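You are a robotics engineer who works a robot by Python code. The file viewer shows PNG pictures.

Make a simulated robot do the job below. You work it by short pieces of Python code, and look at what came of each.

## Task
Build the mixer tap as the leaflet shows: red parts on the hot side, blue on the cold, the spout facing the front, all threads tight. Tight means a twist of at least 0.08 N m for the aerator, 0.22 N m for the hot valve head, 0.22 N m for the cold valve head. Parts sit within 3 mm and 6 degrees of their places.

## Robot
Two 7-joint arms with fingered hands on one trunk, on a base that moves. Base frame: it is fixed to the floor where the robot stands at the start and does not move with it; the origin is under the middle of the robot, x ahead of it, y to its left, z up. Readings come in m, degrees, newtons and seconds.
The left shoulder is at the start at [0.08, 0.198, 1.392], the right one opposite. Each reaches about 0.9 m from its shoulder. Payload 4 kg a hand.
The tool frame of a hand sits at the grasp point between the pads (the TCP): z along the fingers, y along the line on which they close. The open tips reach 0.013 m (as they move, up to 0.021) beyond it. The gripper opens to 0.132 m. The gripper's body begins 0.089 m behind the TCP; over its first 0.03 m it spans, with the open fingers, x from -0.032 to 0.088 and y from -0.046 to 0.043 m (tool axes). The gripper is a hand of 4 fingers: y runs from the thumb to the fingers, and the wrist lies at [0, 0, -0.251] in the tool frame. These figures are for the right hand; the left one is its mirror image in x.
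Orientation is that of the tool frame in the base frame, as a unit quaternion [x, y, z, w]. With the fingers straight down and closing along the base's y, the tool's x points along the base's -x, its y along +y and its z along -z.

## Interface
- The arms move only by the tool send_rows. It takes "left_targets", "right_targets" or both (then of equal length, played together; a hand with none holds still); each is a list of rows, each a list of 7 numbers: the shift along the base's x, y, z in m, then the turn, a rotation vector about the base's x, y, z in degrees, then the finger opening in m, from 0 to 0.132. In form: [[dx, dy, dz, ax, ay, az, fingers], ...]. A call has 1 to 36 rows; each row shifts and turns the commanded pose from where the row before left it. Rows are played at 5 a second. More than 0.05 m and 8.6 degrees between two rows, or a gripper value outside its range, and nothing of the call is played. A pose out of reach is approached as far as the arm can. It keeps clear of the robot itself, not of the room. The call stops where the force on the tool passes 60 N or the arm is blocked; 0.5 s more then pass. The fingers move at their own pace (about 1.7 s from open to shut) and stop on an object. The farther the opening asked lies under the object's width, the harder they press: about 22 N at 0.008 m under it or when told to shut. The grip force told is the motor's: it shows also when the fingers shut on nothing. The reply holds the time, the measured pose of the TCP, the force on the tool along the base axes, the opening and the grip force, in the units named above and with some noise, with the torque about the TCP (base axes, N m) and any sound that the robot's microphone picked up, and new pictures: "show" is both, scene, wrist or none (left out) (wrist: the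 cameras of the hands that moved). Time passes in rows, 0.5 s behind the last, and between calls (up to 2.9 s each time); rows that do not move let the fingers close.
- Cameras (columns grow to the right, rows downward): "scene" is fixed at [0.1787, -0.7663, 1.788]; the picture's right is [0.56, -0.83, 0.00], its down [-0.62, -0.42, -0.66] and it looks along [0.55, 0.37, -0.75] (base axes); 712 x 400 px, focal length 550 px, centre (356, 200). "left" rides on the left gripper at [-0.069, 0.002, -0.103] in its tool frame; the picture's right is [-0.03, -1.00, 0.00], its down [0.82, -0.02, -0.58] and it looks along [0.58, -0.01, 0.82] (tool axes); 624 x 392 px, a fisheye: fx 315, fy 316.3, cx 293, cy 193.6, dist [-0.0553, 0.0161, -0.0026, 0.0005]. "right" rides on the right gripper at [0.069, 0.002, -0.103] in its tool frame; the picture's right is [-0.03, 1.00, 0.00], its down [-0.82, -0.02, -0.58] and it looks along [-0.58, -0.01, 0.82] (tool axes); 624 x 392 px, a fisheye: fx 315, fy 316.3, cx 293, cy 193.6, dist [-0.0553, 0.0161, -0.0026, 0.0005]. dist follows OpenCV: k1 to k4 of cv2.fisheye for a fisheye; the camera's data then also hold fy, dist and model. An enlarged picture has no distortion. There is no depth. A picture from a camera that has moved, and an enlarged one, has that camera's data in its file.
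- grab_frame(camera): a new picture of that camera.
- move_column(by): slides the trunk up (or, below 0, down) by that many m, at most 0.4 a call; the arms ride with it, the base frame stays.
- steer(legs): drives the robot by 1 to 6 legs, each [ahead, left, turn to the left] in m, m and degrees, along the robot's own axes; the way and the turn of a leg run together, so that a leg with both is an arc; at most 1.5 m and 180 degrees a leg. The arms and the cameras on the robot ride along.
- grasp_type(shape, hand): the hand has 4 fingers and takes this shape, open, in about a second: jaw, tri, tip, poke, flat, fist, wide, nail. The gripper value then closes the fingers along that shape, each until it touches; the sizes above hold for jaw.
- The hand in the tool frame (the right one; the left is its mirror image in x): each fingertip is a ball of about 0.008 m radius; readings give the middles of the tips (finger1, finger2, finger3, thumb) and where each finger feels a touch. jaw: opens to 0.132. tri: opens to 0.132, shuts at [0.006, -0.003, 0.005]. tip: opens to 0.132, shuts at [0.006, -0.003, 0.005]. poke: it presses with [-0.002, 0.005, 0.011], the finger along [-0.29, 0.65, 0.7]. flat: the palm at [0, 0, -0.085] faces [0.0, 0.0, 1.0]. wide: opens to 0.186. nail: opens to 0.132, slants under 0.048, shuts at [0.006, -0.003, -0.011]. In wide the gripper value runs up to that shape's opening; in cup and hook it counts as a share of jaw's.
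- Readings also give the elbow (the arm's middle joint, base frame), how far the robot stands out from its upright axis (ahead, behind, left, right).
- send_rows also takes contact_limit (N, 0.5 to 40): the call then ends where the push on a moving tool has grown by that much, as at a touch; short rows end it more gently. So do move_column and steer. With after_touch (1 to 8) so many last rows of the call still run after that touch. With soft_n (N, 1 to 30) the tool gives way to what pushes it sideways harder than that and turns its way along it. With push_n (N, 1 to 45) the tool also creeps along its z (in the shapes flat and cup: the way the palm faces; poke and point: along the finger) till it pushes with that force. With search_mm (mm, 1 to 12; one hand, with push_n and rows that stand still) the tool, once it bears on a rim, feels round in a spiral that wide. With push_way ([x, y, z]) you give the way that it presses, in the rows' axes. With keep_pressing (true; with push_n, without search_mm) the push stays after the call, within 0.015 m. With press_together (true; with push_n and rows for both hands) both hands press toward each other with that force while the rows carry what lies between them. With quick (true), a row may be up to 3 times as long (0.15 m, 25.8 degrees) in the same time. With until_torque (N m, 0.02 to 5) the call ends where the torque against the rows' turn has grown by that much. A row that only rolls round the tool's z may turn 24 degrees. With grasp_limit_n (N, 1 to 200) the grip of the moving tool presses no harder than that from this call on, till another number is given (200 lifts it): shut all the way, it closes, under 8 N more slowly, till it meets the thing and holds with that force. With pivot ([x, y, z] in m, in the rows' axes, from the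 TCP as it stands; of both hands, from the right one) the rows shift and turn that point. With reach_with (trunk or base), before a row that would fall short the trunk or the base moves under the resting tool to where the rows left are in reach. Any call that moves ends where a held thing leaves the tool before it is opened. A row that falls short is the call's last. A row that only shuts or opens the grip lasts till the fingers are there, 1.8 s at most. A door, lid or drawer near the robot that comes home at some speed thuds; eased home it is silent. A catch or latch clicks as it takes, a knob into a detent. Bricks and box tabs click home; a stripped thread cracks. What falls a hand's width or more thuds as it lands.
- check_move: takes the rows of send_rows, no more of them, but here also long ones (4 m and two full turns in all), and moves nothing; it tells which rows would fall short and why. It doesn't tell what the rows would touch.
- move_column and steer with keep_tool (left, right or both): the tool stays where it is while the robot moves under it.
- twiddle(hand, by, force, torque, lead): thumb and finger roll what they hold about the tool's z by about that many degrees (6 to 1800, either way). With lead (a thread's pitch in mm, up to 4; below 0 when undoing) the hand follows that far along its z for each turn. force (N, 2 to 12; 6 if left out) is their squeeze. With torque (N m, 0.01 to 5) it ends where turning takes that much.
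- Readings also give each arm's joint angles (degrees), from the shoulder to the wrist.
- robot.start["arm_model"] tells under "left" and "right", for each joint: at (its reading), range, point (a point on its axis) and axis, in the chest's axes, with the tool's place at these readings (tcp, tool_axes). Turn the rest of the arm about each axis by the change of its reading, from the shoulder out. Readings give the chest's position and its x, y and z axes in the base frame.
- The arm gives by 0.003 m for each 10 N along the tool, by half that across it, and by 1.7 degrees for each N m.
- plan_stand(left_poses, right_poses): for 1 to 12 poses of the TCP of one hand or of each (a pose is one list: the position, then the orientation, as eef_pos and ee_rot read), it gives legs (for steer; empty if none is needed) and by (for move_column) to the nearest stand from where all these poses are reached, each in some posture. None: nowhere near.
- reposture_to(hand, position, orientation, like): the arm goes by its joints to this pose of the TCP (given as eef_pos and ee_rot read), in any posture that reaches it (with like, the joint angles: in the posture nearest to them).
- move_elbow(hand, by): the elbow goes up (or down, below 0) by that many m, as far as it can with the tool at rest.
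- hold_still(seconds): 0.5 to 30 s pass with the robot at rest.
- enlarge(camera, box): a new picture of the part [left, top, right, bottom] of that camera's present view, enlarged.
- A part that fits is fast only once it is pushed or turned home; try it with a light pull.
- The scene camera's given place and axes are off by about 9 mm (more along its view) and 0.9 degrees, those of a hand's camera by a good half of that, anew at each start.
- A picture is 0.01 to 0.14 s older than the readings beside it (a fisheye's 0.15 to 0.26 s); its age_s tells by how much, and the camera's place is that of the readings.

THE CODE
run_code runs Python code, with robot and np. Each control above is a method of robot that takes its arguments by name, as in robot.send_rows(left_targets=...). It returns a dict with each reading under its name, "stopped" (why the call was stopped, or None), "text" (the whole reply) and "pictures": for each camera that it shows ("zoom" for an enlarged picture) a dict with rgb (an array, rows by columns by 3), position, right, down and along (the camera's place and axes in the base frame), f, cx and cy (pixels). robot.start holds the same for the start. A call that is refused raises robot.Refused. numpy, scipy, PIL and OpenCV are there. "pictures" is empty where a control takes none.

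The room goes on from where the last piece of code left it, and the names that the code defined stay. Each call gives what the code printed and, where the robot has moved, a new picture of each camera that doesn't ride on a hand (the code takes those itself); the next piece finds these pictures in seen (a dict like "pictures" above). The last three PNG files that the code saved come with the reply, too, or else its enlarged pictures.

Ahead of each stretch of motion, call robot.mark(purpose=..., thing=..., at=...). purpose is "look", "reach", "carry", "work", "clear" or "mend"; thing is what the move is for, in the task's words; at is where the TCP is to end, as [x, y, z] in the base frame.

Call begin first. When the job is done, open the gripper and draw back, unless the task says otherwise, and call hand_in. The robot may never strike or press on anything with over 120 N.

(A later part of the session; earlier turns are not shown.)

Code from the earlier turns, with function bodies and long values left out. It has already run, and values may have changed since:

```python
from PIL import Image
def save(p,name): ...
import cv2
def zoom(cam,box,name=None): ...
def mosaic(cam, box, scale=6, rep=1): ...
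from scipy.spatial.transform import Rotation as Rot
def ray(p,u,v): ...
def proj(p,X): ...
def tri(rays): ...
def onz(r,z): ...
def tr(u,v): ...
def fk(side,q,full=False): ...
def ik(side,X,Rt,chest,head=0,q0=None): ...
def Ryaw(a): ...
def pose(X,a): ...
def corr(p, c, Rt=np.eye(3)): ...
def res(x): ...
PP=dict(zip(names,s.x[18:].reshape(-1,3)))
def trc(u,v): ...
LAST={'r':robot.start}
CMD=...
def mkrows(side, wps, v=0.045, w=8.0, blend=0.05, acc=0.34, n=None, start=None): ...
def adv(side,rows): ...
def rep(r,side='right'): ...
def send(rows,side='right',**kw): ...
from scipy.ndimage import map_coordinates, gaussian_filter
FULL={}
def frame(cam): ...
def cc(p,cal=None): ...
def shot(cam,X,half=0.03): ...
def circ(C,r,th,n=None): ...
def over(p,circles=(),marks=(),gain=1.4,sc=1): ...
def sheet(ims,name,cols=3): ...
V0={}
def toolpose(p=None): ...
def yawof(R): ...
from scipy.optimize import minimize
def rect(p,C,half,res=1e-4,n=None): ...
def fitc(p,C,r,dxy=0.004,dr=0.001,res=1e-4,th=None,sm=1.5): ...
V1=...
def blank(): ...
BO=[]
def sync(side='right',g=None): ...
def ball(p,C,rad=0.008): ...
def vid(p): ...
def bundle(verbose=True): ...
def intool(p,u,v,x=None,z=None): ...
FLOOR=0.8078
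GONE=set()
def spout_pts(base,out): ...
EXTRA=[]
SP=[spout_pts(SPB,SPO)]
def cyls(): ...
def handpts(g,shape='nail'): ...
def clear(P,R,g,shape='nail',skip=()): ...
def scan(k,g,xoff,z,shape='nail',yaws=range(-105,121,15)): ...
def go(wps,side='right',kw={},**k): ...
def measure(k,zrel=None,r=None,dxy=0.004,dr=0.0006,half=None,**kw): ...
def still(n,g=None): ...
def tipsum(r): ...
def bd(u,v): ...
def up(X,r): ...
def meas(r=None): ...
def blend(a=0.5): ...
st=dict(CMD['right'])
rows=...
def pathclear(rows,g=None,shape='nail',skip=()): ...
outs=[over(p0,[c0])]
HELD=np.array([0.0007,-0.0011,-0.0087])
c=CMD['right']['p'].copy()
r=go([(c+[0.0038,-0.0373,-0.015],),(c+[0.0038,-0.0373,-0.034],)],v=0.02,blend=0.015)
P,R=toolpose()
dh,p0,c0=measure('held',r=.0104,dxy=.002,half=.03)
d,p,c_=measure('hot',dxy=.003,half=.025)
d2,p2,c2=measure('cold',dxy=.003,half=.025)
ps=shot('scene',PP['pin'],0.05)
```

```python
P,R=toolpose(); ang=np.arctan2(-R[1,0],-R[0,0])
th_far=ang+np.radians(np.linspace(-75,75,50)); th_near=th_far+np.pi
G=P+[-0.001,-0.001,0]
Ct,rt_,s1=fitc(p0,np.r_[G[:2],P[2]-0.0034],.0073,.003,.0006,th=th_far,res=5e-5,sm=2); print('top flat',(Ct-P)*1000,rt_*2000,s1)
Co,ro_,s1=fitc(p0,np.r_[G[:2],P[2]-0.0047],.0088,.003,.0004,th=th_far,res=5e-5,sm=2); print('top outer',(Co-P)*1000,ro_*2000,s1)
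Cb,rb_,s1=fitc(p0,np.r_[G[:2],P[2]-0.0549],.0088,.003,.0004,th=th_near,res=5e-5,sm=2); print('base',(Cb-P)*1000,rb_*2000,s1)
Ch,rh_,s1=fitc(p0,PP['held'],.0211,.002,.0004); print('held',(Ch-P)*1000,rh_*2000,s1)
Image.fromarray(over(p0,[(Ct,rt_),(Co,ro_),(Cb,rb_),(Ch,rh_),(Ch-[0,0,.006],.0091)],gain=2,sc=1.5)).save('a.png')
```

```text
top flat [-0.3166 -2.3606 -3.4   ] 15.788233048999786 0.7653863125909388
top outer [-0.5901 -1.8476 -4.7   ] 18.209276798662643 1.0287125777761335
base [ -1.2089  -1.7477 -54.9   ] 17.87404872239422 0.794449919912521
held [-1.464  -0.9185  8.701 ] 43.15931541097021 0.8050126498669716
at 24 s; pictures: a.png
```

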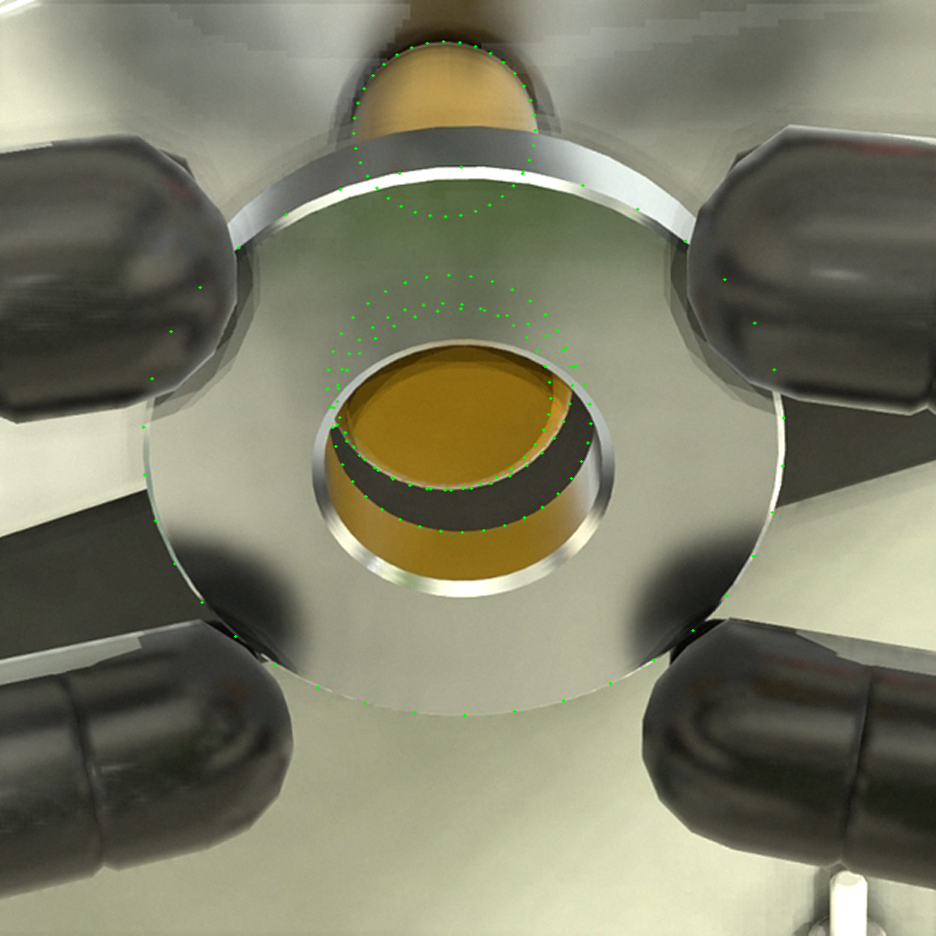

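```python
def down(dist,step=0.005,first=(0,0),g=None,lim=5,**kw):
    g=CMD['right']['g'] if g is None else g
    n=int(np.ceil(dist/step)); rows=[[0,0,-dist/n,0,0,0,g] for i in range(n)]
    if np.hypot(*first)>0: rows=[[float(first[0]),float(first[1]),0,0,0,0,g]]+rows
    r=send(rows,contact_limit=lim,**kw); frame('right')
    if r['stopped']: CMD['right']['p'][2]=meas()[2]
    return r
r=down(0.062,first=(0.0004,-0.00085),lim=5); tipsum(r); print(toolpose()[0])
P,R=toolpose()
sheet([over(shot('right',P,0.035)),over(shot('scene',P,0.05),gain=1.8)[:,44:668]],'a.png')
```

```text
t 25.0 stop stopped in row 4 (right hand): the force on the tool changed by as much as was asked; the commanded pose now lies on the row's line, as far along as the tool got pos [0.7732, -0.6943, 0.9133] cmd [ 0.7732 -0.6932  0.854 ] dR [-0.11  0.01  0.02] F [-1.0, -1.0, 0.5] T [-0.07, 0.04, 0.0] w 0.0263 gf 8.2
  > right joints allow a turn about the tool's z of: [170.0, -180.0]
  > stopped in row 4 (right hand): the force on the tool changed by as much as was asked; the commanded pose now lies on the row's line, as far along as the tool got
tips [[0.0183, 0.0206, -0.0112], [-0.0187, 0.0187, -0.0118], [-0.0181, -0.0214, -0.0114], [0.0199, -0.0228, -0.0107]] [('right_touch', [[0.0144, 0.0161, -0.0038], [-0.0142, 0.0149, -0.0038], [-0.0144, -0.0165, -0.003], [0.0141, -0.0176, -0.0041]])]
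[ 0.7732 -0.6942  0.9139]
at 25 s; pictures: scene, a.png
```

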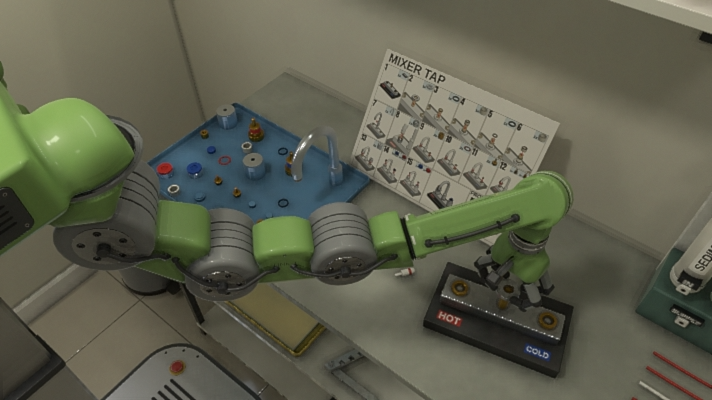

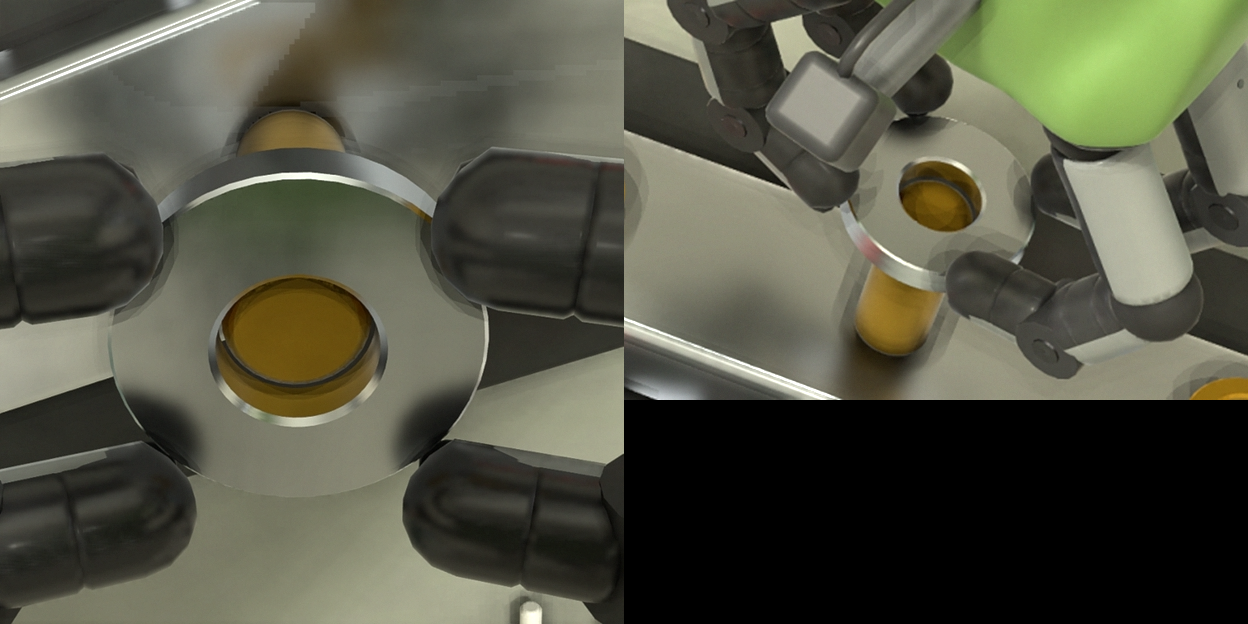

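```python
p0=shot('right',P+[0,0,.006],0.016)
Ch,rh_,s1=fitc(p0,P+R@HELD,.0102,.002,.0004,res=5e-5,sm=2); print('held chamfer',(Ch-P)*1000,rh_*2000,s1)
Cb,rb_,s1=fitc(shot('right',P,0.035),np.r_[P[:2]-.001,P[2]-0.0525],.009,.003,.0002,th=th_near,res=5e-5,sm=2); print('base',(Cb-P)*1000,rb_*2000,s1)
Image.fromarray(over(p0,[(Ch,rh_)],gain=2,sc=1.5)).save('a.png')
```

```text
held chamfer [-1.0347 -0.8627  8.7011] 20.52584905569703 0.5946769571323588
base [  0.2534  -1.2374 -52.5   ] 18.171456421863518 0.6533362288689272
at 25 s; pictures: a.png
```

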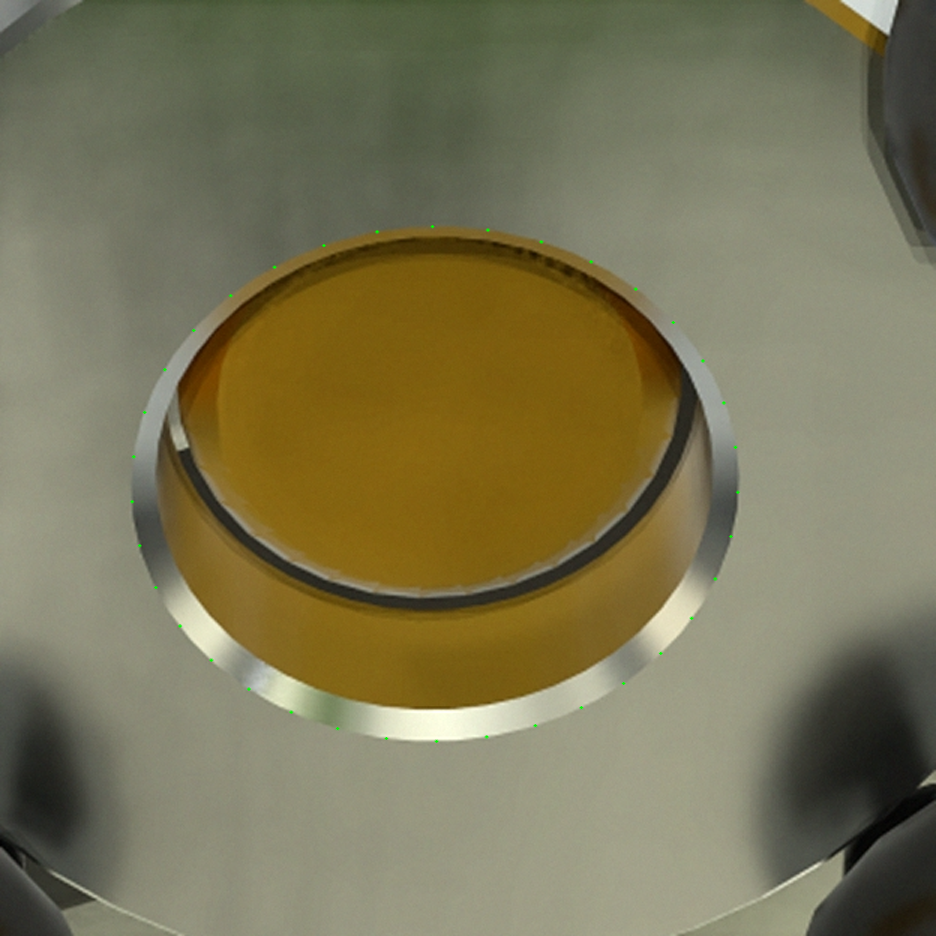

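```python
ps2=shot('scene',PP['pin'],0.05)
print(ps['f'],ps['cx'],ps['cy'],ps2['f'],ps2['cx'],ps2['cy'])
def match(pa,pb,box):
    x0,y0,x1,y1=box; t=pa['rgb'][y0:y1,x0:x1].astype('f4'); m=cv2.matchTemplate(pb['rgb'].astype('f4'),t,cv2.TM_CCOEFF_NORMED); j,i=np.unravel_index(m.argmax(),m.shape)
    return i-x0,j-y0,m.max()
print(match(ps,ps2,(190,20,300,140)),match(ps,ps2,(380,220,620,350)),match(ps,ps2,(60,280,250,390)))
q=cc(ps);X=PP['pin']+[0,0,.012]
for dd in np.eye(3)*.001: print(proj(q,X+dd)-proj(q,X))
print(LAST['r']['right_joint angles'],LAST['r']['chest position'],LAST['r']['chest axes'])
sheet([over(ps),over(ps2)],'a.png')
```

```text
4226.9 -809.4 -500.0 4226.9 -809.4 -500.0
(np.int64(4), np.int64(15), np.float32(0.9816988)) (np.int64(4), np.int64(14), np.float32(0.96217245)) (np.int64(0), np.int64(0), np.float32(0.996688))
[[ 1.7234 -3.0074]]
[[-3.9323 -2.0181]]
[[ 0.8686 -2.269 ]]
[42.9, 43.6, 29.9, 30.8, 132.0, 131.4, 6.0] [0.2929, -0.0662, 1.2606] [[0.9985, -0.0548, -0.0015], [0.0548, 0.9985, 0.0008], [0.0014, -0.0009, 1.0]]
at 25 s; pictures: a.png
```

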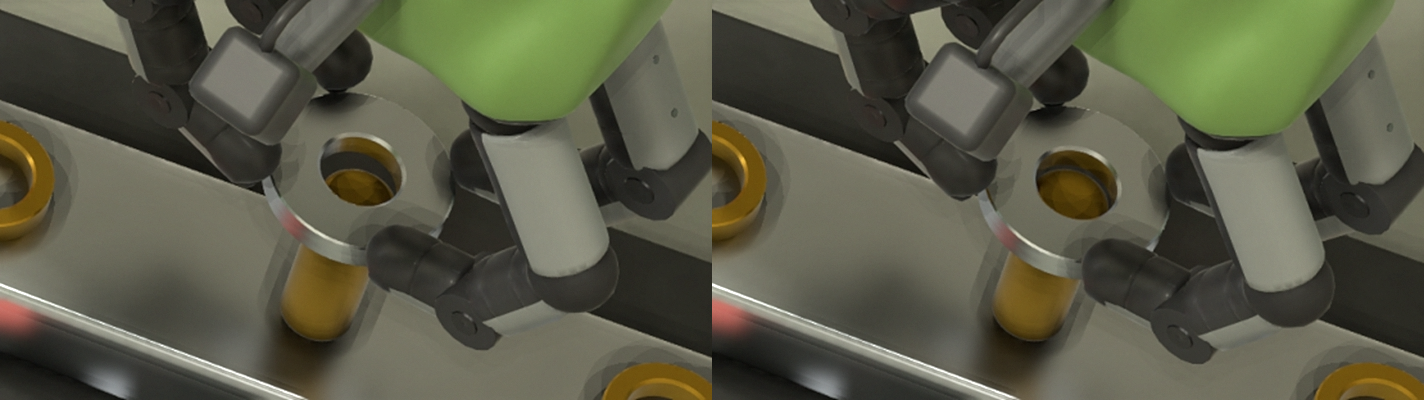

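```python
r=down(0.058,step=0.004,lim=8,soft_n=2); tipsum(r); print(toolpose()[0])
P,R=toolpose()
sheet([over(shot('right',P,0.035)),over(shot('scene',P,0.05),gain=1.8)[:,44:668]],'a.png')
```

```text
t 28.6 stop stopped in row 15 (right hand): the force on the tool changed by as much as was asked; the commanded pose now lies on the row's line, as far along as the tool got pos [0.7718, -0.6949, 0.8636] cmd [ 0.7732 -0.6932  0.8556] dR [-0.13 -0.22 -0.1 ] F [-3.1, 0.0, 1.6] T [0.01, 0.01, -0.03] w 0.0267 gf 8.2
  > right joints allow a turn about the tool's z of: [160.0, -190.0]
  > stopped in row 15 (right hand): the force on the tool changed by as much as was asked; the commanded pose now lies on the row's line, as far along as the tool got
tips [[0.0172, 0.0207, -0.0113], [-0.0187, 0.0187, -0.0118], [-0.0181, -0.0214, -0.0114], [0.0192, -0.022, -0.0113]] [('right_touch', [[0.0139, 0.0157, -0.0039], [-0.0154, 0.0148, -0.0039], [-0.0141, -0.0166, -0.004], [0.014, -0.0164, -0.0029]])]
[ 0.773  -0.6933  0.8634]
at 29 s; pictures: scene, a.png
```

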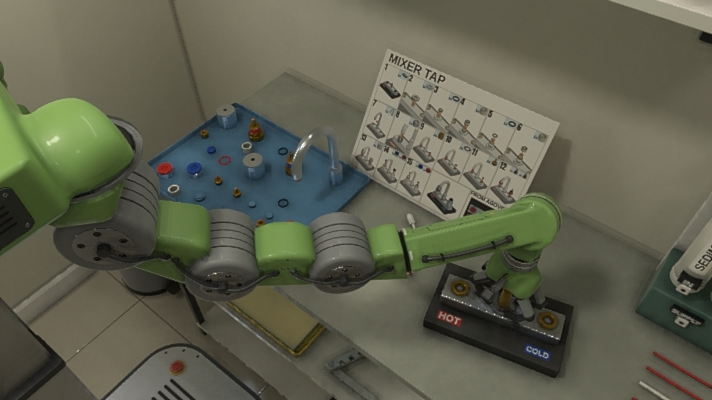

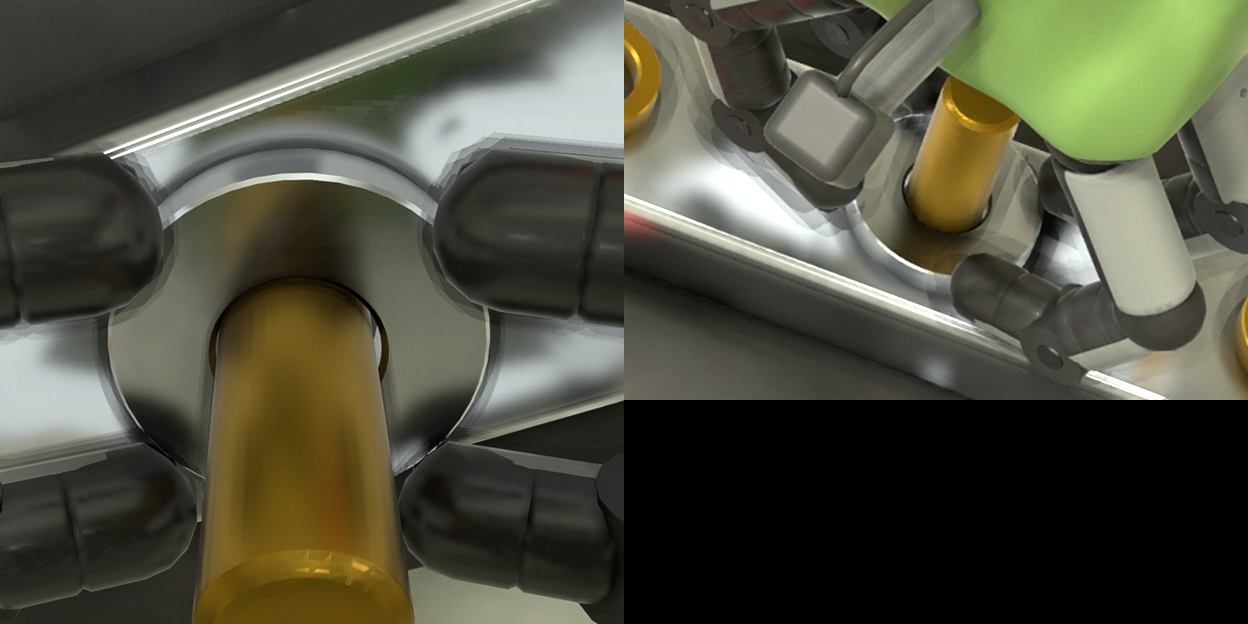

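```python
PINTCP=meas()+R@HELD*[1,1,0]; print('pin xy',PINTCP)
for k in('pin','hot','cold'): PP[k][2]+=0.0035; PP[k]=onz(ray(cc([b for b in BO if b[0]==k][0][1]),*[b for b in BO if b[0]==k][0][2]),PP[k][2]); print(k,PP[k])
PP['pin'][:2]=PINTCP[:2]*.5+PP['pin'][:2]*.5
for k in('hb','hr'):
    t=k+'t'; o=[]
    for p in(V0['scene',t],V1[t]):
        C,r_,s_=fitc(p,PP[t],.0037,.006,.0006); o.append(ray(cc(p),*proj(cc(p),C)[0])); 
    X,e=tri(o); print(k,X,e,r_*2); PP[k]=X;PP[t]=X
def scan(k,g,z,shape='nail',xo=(.018,-.018),yaws=range(-150,151,5),top=5):
    for xoff in xo:
        L=[clear(np.r_[PP[k][:2],z]-Ryaw(a)@[xoff,0,0],Ryaw(a),g,shape,(k,))+(a,) for a in yaws]
        print(k,xoff,[l for i,l in enumerate(L) if l[0]>2 and l[0]>=max(x[0] for x in L[max(0,i-2):i+3])])
for k in('o1','o2'): scan(k,.030,FLOOR-.001)
for k in('sl1','sl2'): scan(k,.035,FLOOR-.001)
sheet([over(V1['o1'],[(PP['o1']+[0,0,.002],.0094)],gain=2.5),over(V1['sl1'],[(PP['sl1'],.0094)],gain=1.5)],'a.png')
```

```text
pin xy [ 0.7715 -0.695   0.8635]
pin [ 0.7698 -0.6957  0.9158]
hot [ 0.7555 -0.612   0.8713]
cold [ 0.7842 -0.7794  0.8713]
hb [ 0.8693 -0.1058  0.8695] [0.0, 0.0] 0.008711113116830507
hr [0.911  0.0497 0.871 ] [0.0002, 0.0002] 0.008765587320256538
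o1 0.018 [(7.4, 'spoutarch', 45)]
o1 -0.018 [(12.5, 'spoutarch', -125), (7.9, 'p6', -70)]
o2 0.018 [(7.2, 'hb', -105), (12.9, 'hr', 5), (15.7, 'hr', 60), (7.4, 'sh1', 95)]
o2 -0.018 [(15.7, 'hr', -120), (7.4, 'sh1', -85), (7.2, 'hb', 75)]
sl1 0.018 [(11.4, 'p1', -145), (4.4, 'kb', -75), (4.7, 'kb', 80)]
sl1 -0.018 [(4.7, 'kb', -100), (11.8, 'p1', 5), (11.4, 'p1', 35), (4.4, 'kb', 105)]
sl2 0.018 [(11.0, 'hr', -130)]
sl2 -0.018 [(11.0, 'hr', 50)]
at 29 s; pictures: a.png
```

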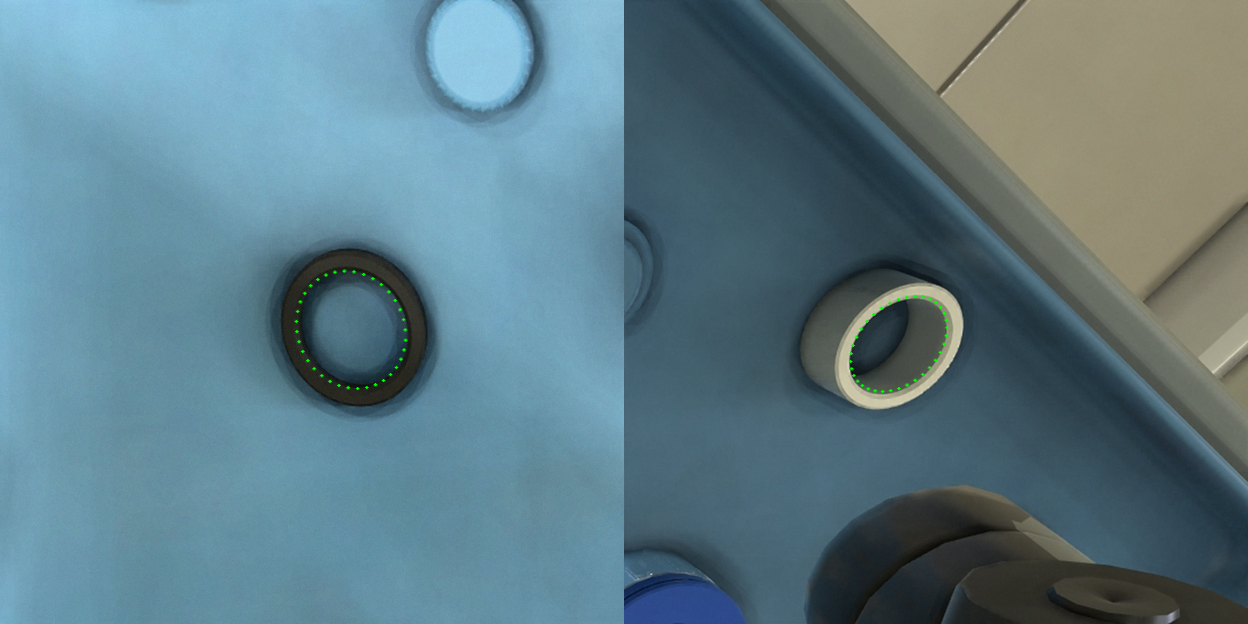

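```python
def chk(rows):
    o=[]
    t=robot.check_move(right_targets=rows[:36])['text'].split('\n')[0]
    print(len(rows),t); return 'every row' in t
def tcpfor(k,yaw,xoff,z): return np.r_[PP[k][:2],z]-Ryaw(yaw)@[xoff,0,0]
CMD['right']['p']=meas()
EXTRA.append(('deckflange',np.r_[PP['pin'][:2],.871],.022))
c=CMD['right']['p'].copy(); st=dict(CMD['right']); st['g']=0.038
A=tcpfor('o2',60,.018,0.85)
rows1=[[0,0,0,0,0,0,0.038]]
rows2=mkrows('right',[(c+[0,0,0.085],Ryaw(-10),0.038),((0.75,-0.55,0.945),),((0.70,-0.33,0.90),),((0.685,-0.19,0.895),Ryaw(20)),((0.76,-0.06,0.90),),(A+[-.01,0,.055],Ryaw(60),0.030),(A,)],start=st,blend=0.05)
chk(rows1+rows2); print(pathclear(rows1+rows2)); blank()
```

```text
24 every row is in reach
[(0.3, 'deckflange'), (9.0, 'deckflange'), (14.1, 'pin'), (26.9, 'pin'), (41.2, 'pin'), (68.3, 'pin'), (74.9, 'hot'), (90.7, 'hot'), (113.2, 'hot'), (135.2, 'spoutarch'), (100.3, 'spoutarch'), (71.8, 'spoutarch'), (56.2, 'spoutarch'), (54.5, 'spoutarch'), (40.2, 'spoutarch'), (10.1, 'spoutarch'), (15.7, 'spoutarch'), (36.8, 'spoutarch'), (47.9, 'sh1'), (48.7, 'sh1'), (46.1, 'hb'), (50.2, 'sh1'), (34.2, 'hr'), (27.4, 'hr')]
at 29 s; pictures: scene, z.png
```

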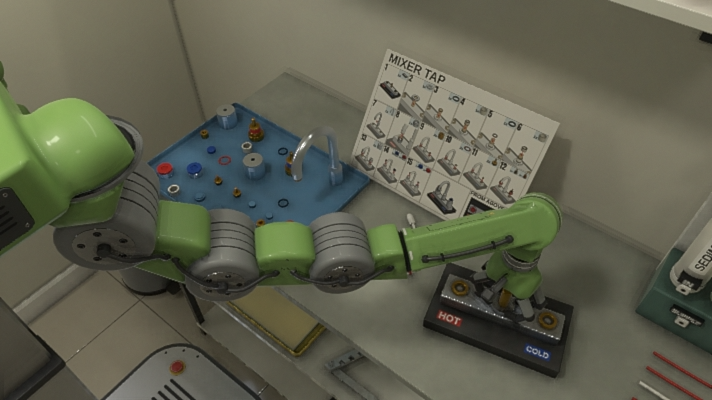

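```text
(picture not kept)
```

```python
A=tcpfor('o2',60,.018,0.825)
rows2=mkrows('right',[(c+[0,0,0.085],Ryaw(-10),0.038),((0.75,-0.55,0.945),),((0.69,-0.33,0.90),),((0.675,-0.13,0.895),Ryaw(15)),((0.76,-0.04,0.90),),(A+[-.005,0,.075],Ryaw(60),0.030),(A,)],start=st,blend=0.05)
print(min(pathclear(rows1+rows2)[3:]))
robot.mark(purpose='clear',thing='flange ring (step 2)',at=[0.772,-0.695,0.95])
r=send(rows1+rows2[:3])
robot.mark(purpose='reach',thing='first O-ring (step 3)',at=[float(x) for x in A-[0,0,.018]])
r=send(rows2[3:]); frame('right'); blend(); tipsum(r)
d,p,c_=measure('o2',r=.0122)
sheet([over(p,[c_],gain=2),over(FULL['right'])],'a.png')
```

```text
(16.1, 'o2')
t 30.8 stop None pos [0.7705, -0.6711, 0.9423] cmd [ 0.7687 -0.6705  0.9432] dR [-0.25 -0.21 -0.  ] F [1.0, -0.8, 0.9] T [0.01, 0.01, 0.01] w 0.0377 gf 0.0
  > right joints allow a turn about the tool's z of: [190.0, -180.0]
t 36.4 stop None pos [0.9156, -0.027, 0.8237] cmd [ 0.9155 -0.0267  0.825 ] dR [ 0.11 -0.2   0.  ] F [0.8, -0.5, -0.6] T [-0.03, 0.02, 0.03] w 0.0307 gf 0.0
  > right joints allow a turn about the tool's z of: [150.0, -190.0]
tips [[0.0185, 0.0239, -0.0101], [-0.0185, 0.0235, -0.0115], [-0.0182, -0.0239, -0.0106], [0.0188, -0.0239, -0.0114]] []
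o2 rel [-10.7 -14.9 -10.9] tool [18.3  1.9 10.8] dia 25.68 score 0.8 abs [ 0.9061 -0.0426  0.8113]
at 36 s; pictures: scene, a.png
```

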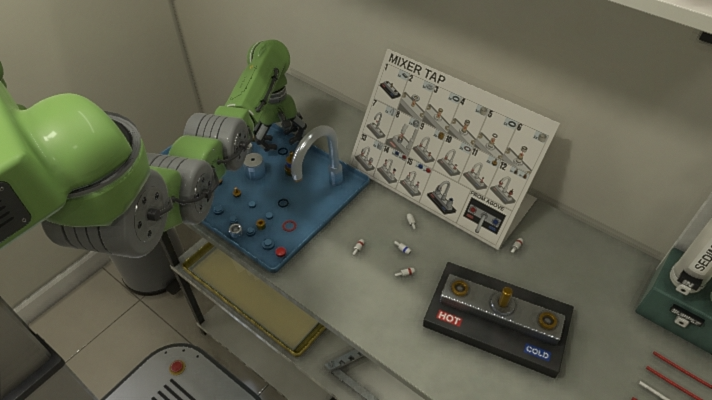

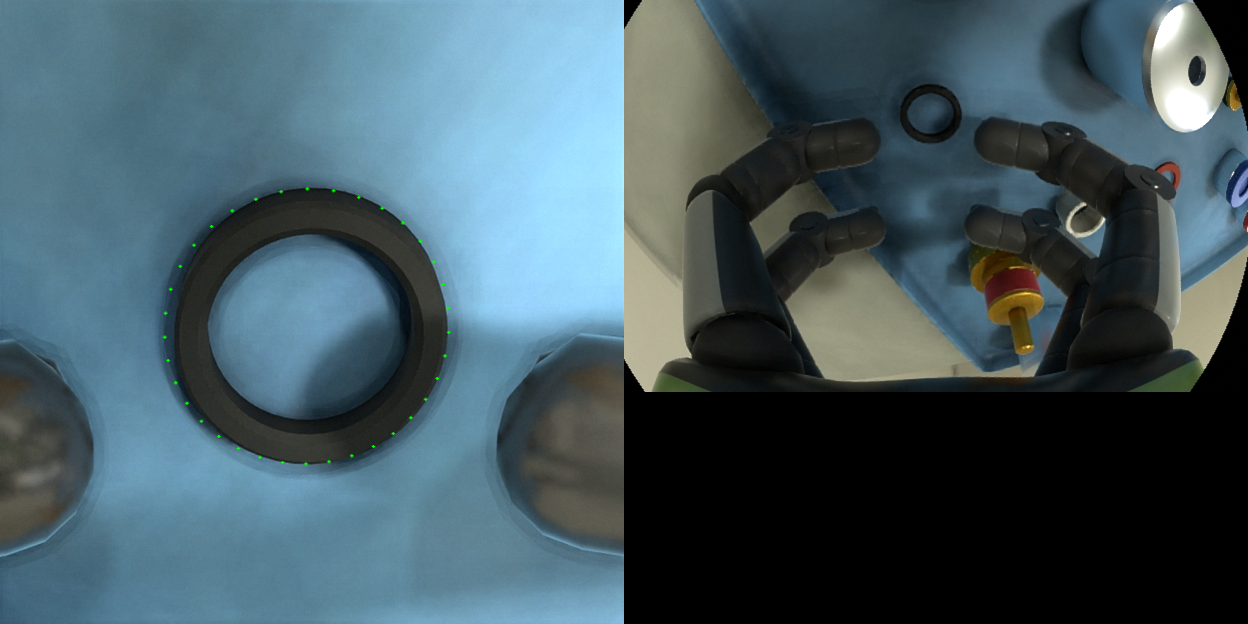

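```python
def fit3(p,C0,arcs,dxy=0.004,dz=0.0,n=None,sm=1.3,zsig=None):
    q=cc(p); C0=np.array(C0,float); im=np.sqrt(p['rgb'].astype('f4')+4)
    ppm=q['f']/np.linalg.norm(C0-q['position'])/1000
    def grads(s):
        gx=np.stack([gaussian_filter(im[...,k],s,order=(0,1)) for k in range(3)],-1); gy=np.stack([gaussian_filter(im[...,k],s,order=(1,0)) for k in range(3)],-1)
        return (gx*gx).sum(-1),(gx*gy).sum(-1),(gy*gy).sum(-1)
    v=C0-q['position']; a0=np.arctan2(v[1],v[0]); O=[];Tn=[]
    for a in arcs:
        h,r_,w=a[:3]; sp=a[3] if len(a)>3 else 85
        th={'far':a0+np.radians(np.linspace(-sp,sp,48)),'near':a0+np.pi+np.radians(np.linspace(-sp,sp,48)),'all':np.linspace(0,2*np.pi,96,endpoint=False)}[w]
        O.append(circ([0,0,h],r_,th)); Tn.append(circ([0,0,h],r_,th+.01))
    O=np.concatenate(O);Tn=np.concatenate(Tn)
    t=proj(q,C0+Tn)-proj(q,C0+O); t/=np.linalg.norm(t,axis=1)[:,None]; nx,ny=t[:,1],-t[:,0]
    def sc(C,G):
        uv=proj(q,C+O)-.5; a,b,d=[map_coordinates(M,[uv[:,1],uv[:,0]],order=1,mode='constant') for M in G]
        return np.sqrt(np.sqrt(np.maximum(a*nx*nx+2*b*nx*ny+d*ny*ny,0))+.02).mean()
    G=grads(max(sm,.22*ppm)); st=.0003; gg=np.arange(-dxy,dxy+st/2,st); u=v/abs(v[2])
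    cands=[C0+[x,y,0]+u*z for z in (np.arange(-dz,dz+1e-6,.002) if dz else [0]) for x in gg for y in gg]
    Cb=cands[int(np.argmax([sc(C,G) for C in cands]))]
    for G in (G,grads(sm)):
        f=lambda x:-sc(Cb+np.r_[x[:2],0]*1e-4+(u*x[2]*5e-4 if dz else 0),G); k=3 if dz else 2
        o=minimize(f,np.zeros(k),method='Nelder-Mead',options=dict(initial_simplex=np.vstack([np.zeros(k),np.eye(k)*1.5]),xatol=.05,fatol=1e-4))
        Cb=Cb+np.r_[o.x[:2],0]*1e-4+(u*o.x[2]*5e-4 if dz else 0)
    return Cb,-o.fun,Cb+O[::3]
def m3(C0,arcs,half=None,cam='right',lab='',gain=1.8,**kw):
    p=shot(cam,np.array(C0),half or max(a[1] for a in arcs)*1.5+.006); C,s_,pts_=fit3(p,C0,arcs,**kw); P,R=toolpose()
    print(lab,'rel',((C-P)*1000).round(2),'tool',(R.T@(C-P)*1000).round(2),'score',round(s_,2),'abs',C.round(4))
    im=over(p,gain=gain)
    for u,v in proj(cc(p),pts_): cv2.circle(im,(int((u-.5)*16),int((v-.5)*16)),20,(0,255,0),-1,cv2.LINE_AA,4)
    return C-P,im
ORING=[(-.0005,.0125,'far'),(-.0035,.0125,'near'),(-.001,.0094,'near'),(-.003,.0094,'far')]
d,im=m3(PP['o2']+[0,0,.001],ORING,dz=.004,dxy=.003,gain=2.5)
Image.fromarray(im).save('a.png')
```

```text
rel [-10.75 -14.13 -11.06] tool [17.65  2.27 10.98] score 0.78 abs [ 0.906  -0.0419  0.8112]
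at 36 s; pictures: a.png
```

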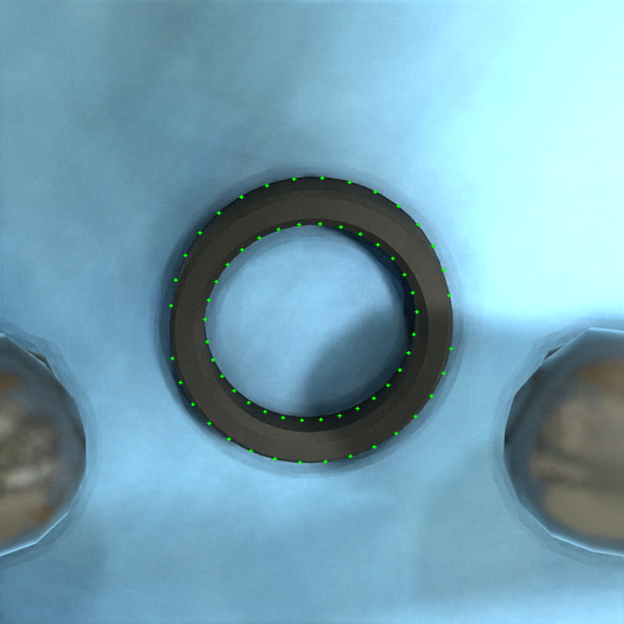

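```python
def nailpick(d,xoff,drop,lim=5,yoff=0.0):
    R=CMD['right']['R']; e=d-R@[xoff,yoff,0]; g=CMD['right']['g']
    n=int(np.ceil(drop/.008)); rows=[[float(e[0])/n,float(e[1])/n,-drop/n,0,0,0,g] for i in range(n)]
    r=send(rows); 
    r=send(still(4)+still(2,0.0),push_n=3,grasp_limit_n=lim); frame('right'); CMD['right']['p'][2]=meas()[2]; tipsum(r); return r
r=nailpick(d,.0183,.013)
P,R=toolpose()
d,im=m3(P+R@[.018,0,-.006],ORING,dz=.003,dxy=.002,gain=2.5)
Image.fromarray(im).save('a.png')
```

```text
t 37.2 stop None pos [0.9141, -0.0255, 0.8132] cmd [ 0.9143 -0.0253  0.811 ] dR [ 0.15 -0.71 -0.1 ] F [0.3, -1.5, 4.1] T [0.01, -0.17, -0.03] w 0.0306 gf 0.0
  > right joints allow a turn about the tool's z of: [150.0, -190.0]
t 39.9 stop None pos [0.9154, -0.0267, 0.8105] cmd [ 0.9143 -0.0253  0.811 ] dR [ 0.02 -0.26  0.  ] F [0.7, 0.4, 1.1] T [-0.02, 0.01, 0.0] w 0.0 gf 5.1
  > right joints allow a turn about the tool's z of: [150.0, -190.0]
tips [[0.0185, 0.0036, -0.0113], [-0.018, 0.0054, -0.0097], [-0.0185, -0.0043, -0.0105], [0.019, -0.0078, -0.0108]] []
 rel [ -9.07 -15.57   2.35] tool [18.01  0.06 -2.45] score 0.49 abs [ 0.9047 -0.0403  0.8121]
at 40 s; pictures: scene, a.png
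```

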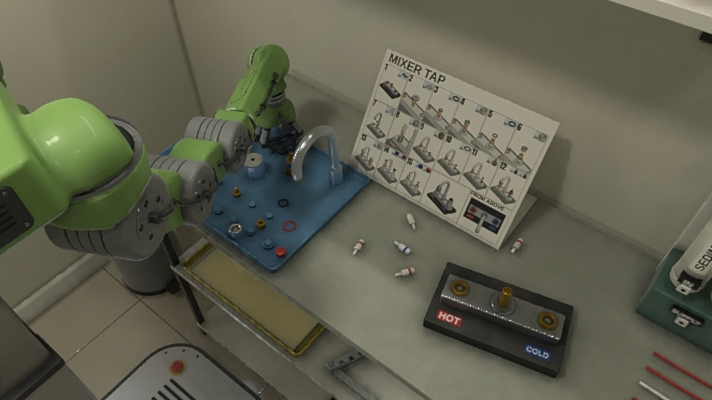

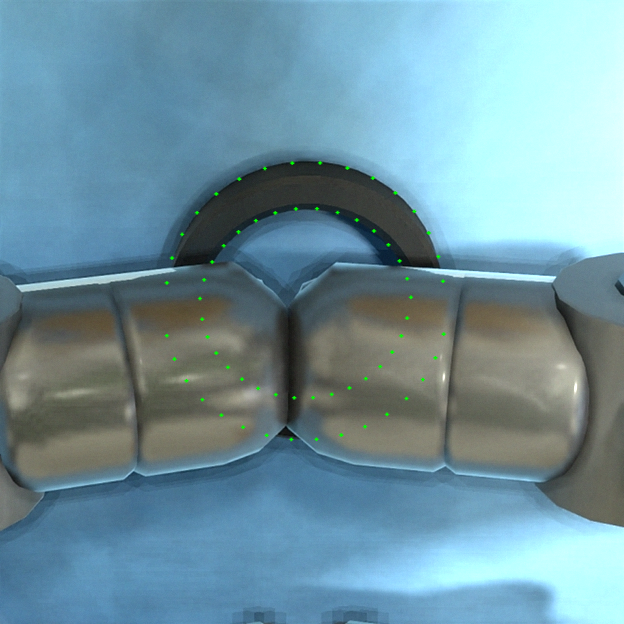

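```python
def trc(u,v): return ray(cc(FULL['scene']),125+u/6,95+v/6)
for z in (.816,.82,.824):
    print(z,[onz(trc(*uv),z)[:2].round(4) for uv in [(700,55),(1000,228),(1440,470),(1445,520),(920,1035),(860,1035),(90,488),(95,435),(630,62)]])
RZ=.82
RIM=[(onz(trc(*a),RZ),onz(trc(*b),RZ)) for a,b in [((700,55),(1440,470)),((1445,520),(920,1035)),((860,1035),(90,488)),((95,435),(630,62))]]
RP=np.concatenate([np.linspace(a,b,100) for a,b in RIM])
sheet([over(FULL['right'],marks=RP[::2],sc=2,gain=1.6)],'a.png')
```

```text
0.816 [array([0.9845, 0.1661]), array([ 0.9684, -0.0224]), array([ 0.9531, -0.2624]), array([ 0.931 , -0.2793]), array([ 0.6212, -0.2618]), array([ 0.6094, -0.2442]), array([0.6401, 0.1873]), array([0.6618, 0.2089]), array([0.9628, 0.1895])]
0.82 [array([0.9811, 0.1622]), array([ 0.9651, -0.0255]), array([ 0.9499, -0.2644]), array([ 0.9279, -0.2813]), array([ 0.6193, -0.2639]), array([ 0.6076, -0.2464]), array([0.6381, 0.1834]), array([0.6598, 0.2049]), array([0.9596, 0.1855])]
0.824 [array([0.9778, 0.1584]), array([ 0.9618, -0.0285]), array([ 0.9466, -0.2665]), array([ 0.9247, -0.2833]), array([ 0.6175, -0.266 ]), array([ 0.6058, -0.2485]), array([0.6362, 0.1794]), array([0.6578, 0.2008]), array([0.9563, 0.1815])]
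at 40 s; pictures: a.png
```

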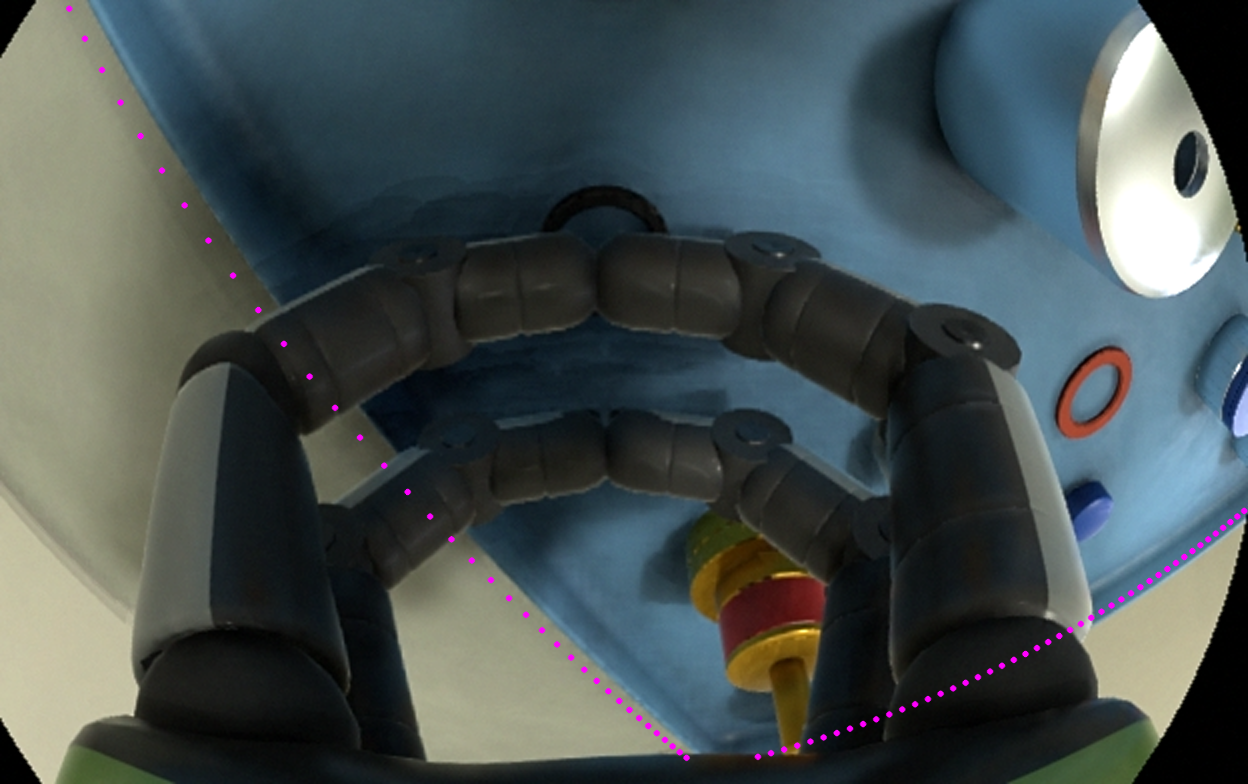

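```python
p=FULL['right']
for u,v in [(418,253),(772,250),(963,333)]: print(intool(p,u/2,v/2,x=0.0275))
for u,v in [(457,438),(752,434)]: print(intool(p,u/2,v/2,x=-0.0085))
RZ=.822
RIM=[(onz(trc(*a),RZ),onz(trc(*b),RZ)) for a,b in [((700,55),(1440,470)),((1445,520),(920,1035)),((860,1035),(90,488)),((95,435),(630,62))]]
RP=np.concatenate([np.linspace(a,b,150) for a,b in RIM]); RP+=(RP.mean(0)-RP)/np.linalg.norm(RP.mean(0)-RP,axis=1)[:,None]*.0015
def handpts(g,shape='nail'):
    y=g/2+.008
    if shape=='nail':
        zt=np.interp(g,[0,.048,.056,.09],[-.011,-.011,-.006,.005]); zj=np.interp(g,[0,.048,.056,.09],[-.019,-.021,-.023,-.022]); yj=np.interp(g,[0,.048,.056,.09],[.023,.022,.017,.0])
        ch=[(y,zt,.008),(y+yj*.6,zt*.4+zj*.6,.0085),(y+yj,zj,.011),(np.interp(g,[0,.03,.056],[.055,.061,.062]),np.interp(g,[0,.056],[-.042,-.054]),.012),(.035,-.09,.014)]
    else: ch=[(y,.005,.008),(y+.003,-.021,.011),(min(.06,y+.02),-.05,.012),(.03,-.095,.014)]
    o=[]
    for a,b in zip(ch[:-1],ch[1:]):
        for t in np.linspace(0,1,5):
            c=np.array(a)*(1-t)+np.array(b)*t
            o+=[(sx*.018,sy*c[0],c[1],c[2]) for sx in(1,-1) for sy in(1,-1)]
    o+=[(x,y_,z,.015) for x in(-.02,0,.02) for y_ in(-.03,0,.03) for z in(-.1,-.125)]+[(x,0,z,.018) for x in(.05,.072) for z in(-.105,-.125)]
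    return np.array(o)
def clear(P,R,g,shape='nail',skip=()):
    h=handpts(g,shape); Wp=np.array(P)+h[:,:3]@R.T; best=(9,'')
    for k,C,r_ in cyls():
        if k in skip: continue
        dh=np.maximum(np.linalg.norm(Wp[:,:2]-C[:2],axis=1)-r_,0); dz=np.maximum(Wp[:,2]-C[2],0)
        best=min(best,(float((np.hypot(dh,dz)-h[:,3]).min()),k))
    if 'spoutarch' not in skip: best=min(best,(float((np.linalg.norm(Wp[:,None]-SP[0][None],axis=2)-h[:,3:4]-.012).min()),'spoutarch'))
    if P[1]>-.4 and P[2]<.86: best=min(best,(float((np.linalg.norm(Wp[:,None]-(RP-[0,0,.0015])[None],axis=2)-h[:,3:4]-.0015).min()),'rim'))
    return round(best[0]*1000,1),best[1]
print([(a,)+clear(tcpfor('o2',a,.018,FLOOR-.001),Ryaw(a),.026,skip=('o2',)) for a in range(0,101,10)])
print(clear(tcpfor('o2',60,.018,.8132),Ryaw(60),.030,skip=('o2',)))
for k in('o1',): scan(k,.026,FLOOR-.001)
P,R=toolpose(); h=handpts(0.0)
Image.fromarray(over(p,[ball(p,P+R@x[:3],x[3]) for x in h[:64:4]]+[ball(p,P+R@x[:3],x[3]) for x in h[3:64:4]],sc=2,gain=1.8)).save('a.png')
```

```text
[ 0.0275 -0.0287 -0.0205]
[ 0.0275  0.0248 -0.0213]
[ 0.0275  0.0455 -0.0457]
[-0.0085 -0.0273 -0.0202]
[-0.0085  0.0262 -0.0204]
[(0, 6.0, 'rim'), (10, 0.1, 'rim'), (20, -3.9, 'rim'), (30, -5.7, 'rim'), (40, -6.1, 'rim'), (50, -6.1, 'rim'), (60, -5.8, 'rim'), (70, -4.4, 'rim'), (80, -1.0, 'rim'), (90, 0.9, 'sh1'), (100, -1.5, 'sh1')]
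(0.4, 'rim')
o1 0.018 [(7.4, 'spoutarch', 45)]
o1 -0.018 [(11.8, 'p6', -125), (5.8, 'p6', -70)]
at 40 s; pictures: a.png
```

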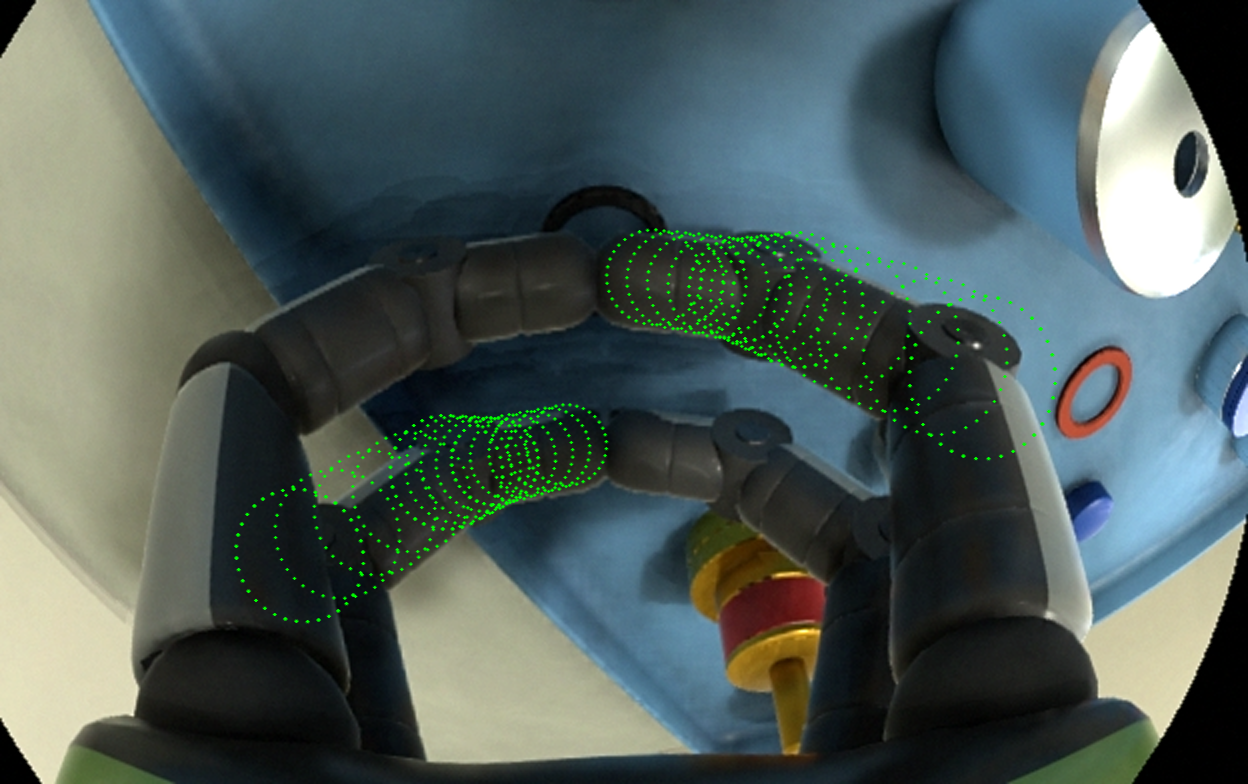

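```python
_hp=handpts
def handpts(g,shape='nail'):
    y=g/2+.008
    if shape=='nail':
        zt=np.interp(g,[0,.048,.056,.09],[-.011,-.011,-.006,.005]); zj=np.interp(g,[0,.048,.056,.09],[-.0205,-.021,-.023,-.022]); yj=np.interp(g,[0,.048,.056,.09],[.0215,.021,.017,.0])
        ch=[(y,zt,.008),(y+yj*.6,zt*.4+zj*.6,.0085),(y+yj,zj,.011),(np.interp(g,[0,.03,.056],[.049,.058,.062]),np.interp(g,[0,.056],[-.046,-.054]),.012),(.035,-.09,.014)]
    else: ch=[(y,.005,.008),(y+.003,-.021,.011),(min(.06,y+.02),-.05,.012),(.03,-.095,.014)]
    o=[]
    for a,b in zip(ch[:-1],ch[1:]):
        for t in np.linspace(0,1,5):
            c=np.array(a)*(1-t)+np.array(b)*t
            o+=[(sx*.018,sy*c[0],c[1],c[2]) for sx in(1,-1) for sy in(1,-1)]
    o+=[(x,y_,z,.015) for x in(-.02,0,.02) for y_ in(-.03,0,.03) for z in(-.1,-.125)]+[(x,0,z,.018) for x in(.05,.072) for z in(-.105,-.125)]
    return np.array(o)
print([(a,)+clear(tcpfor('o2',a,.018,FLOOR-.001),Ryaw(a),.026,skip=('o2',)) for a in range(-14,10,2)])
c=CMD['right']['p'].copy(); ring=c+d
def at(yaw,z): return np.r_[ring[:2],z]-Ryaw(yaw)@[.0183,0,0]
rows=mkrows('right',[(at(60,c[2]+.010),Ryaw(60),0.0),(at(30,c[2]+.016),Ryaw(30)),(at(-3,c[2]+.012),Ryaw(-3),0.027),(at(-3,c[2]+.006),)],blend=.004)
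chk(rows+[[0,0,-.012,0,0,0,.027]]); print(pathclear(rows,skip=('o2',))); blank()
```

```text
[(-14, 0.3, 'hb'), (-12, 1.8, 'hb'), (-10, 3.5, 'hb'), (-8, 5.2, 'hb'), (-6, 6.9, 'hb'), (-4, 8.8, 'hb'), (-2, 7.7, 'rim'), (0, 6.3, 'rim'), (2, 5.1, 'rim'), (4, 3.9, 'rim'), (6, 2.8, 'rim'), (8, 1.7, 'rim')]
12 every row is in reach
[(12.2, 'rim'), (12.2, 'rim'), (12.5, 'rim'), (10.9, 'hr'), (10.3, 'hr'), (11.1, 'hr'), (13.4, 'hr'), (14.0, 'rim'), (14.3, 'rim'), (13.4, 'hb'), (10.9, 'hb')]
at 40 s; pictures: scene, z.png
```

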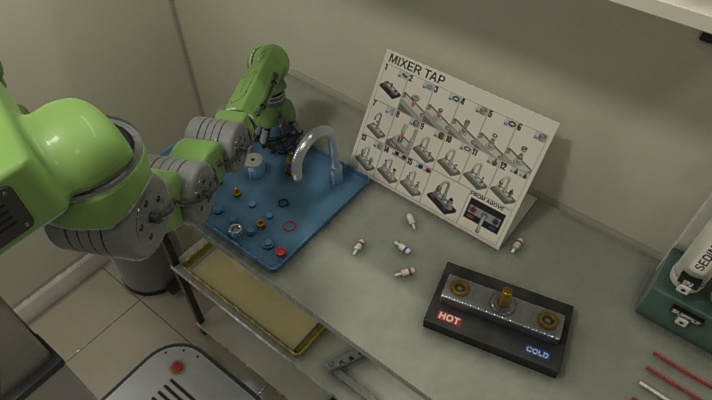

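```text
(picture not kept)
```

```python
robot.mark(purpose='mend',thing='first O-ring (step 3)',at=[float(x) for x in at(-3,.807)])
r=send(rows); frame('right'); blend(); tipsum(r)
P,R=toolpose()
d,im=m3(P+R@[.018,0,.0035],ORING,dz=.003,dxy=.003,gain=2.5)
sheet([im,over(FULL['right'])],'a.png')
```

```text
t 42.5 stop None pos [0.9233, -0.0431, 0.816] cmd [ 0.9235 -0.0418  0.8161] dR [-0.58 -0.1   0.02] F [-0.5, 0.0, -0.3] T [-0.04, -0.01, 0.01] w 0.0258 gf 0.0
  > right joints allow a turn about the tool's z of: [90.0, -250.0]
tips [[0.0179, 0.0207, -0.0111], [-0.0181, 0.0213, -0.011], [-0.0184, -0.0205, -0.0108], [0.0194, -0.0212, -0.0111]] []
 rel [-17.29   1.5   -7.59] tool [17.34  0.62  7.59] score 0.86 abs [ 0.9053 -0.0404  0.8077]
at 42 s; pictures: scene, a.png
```

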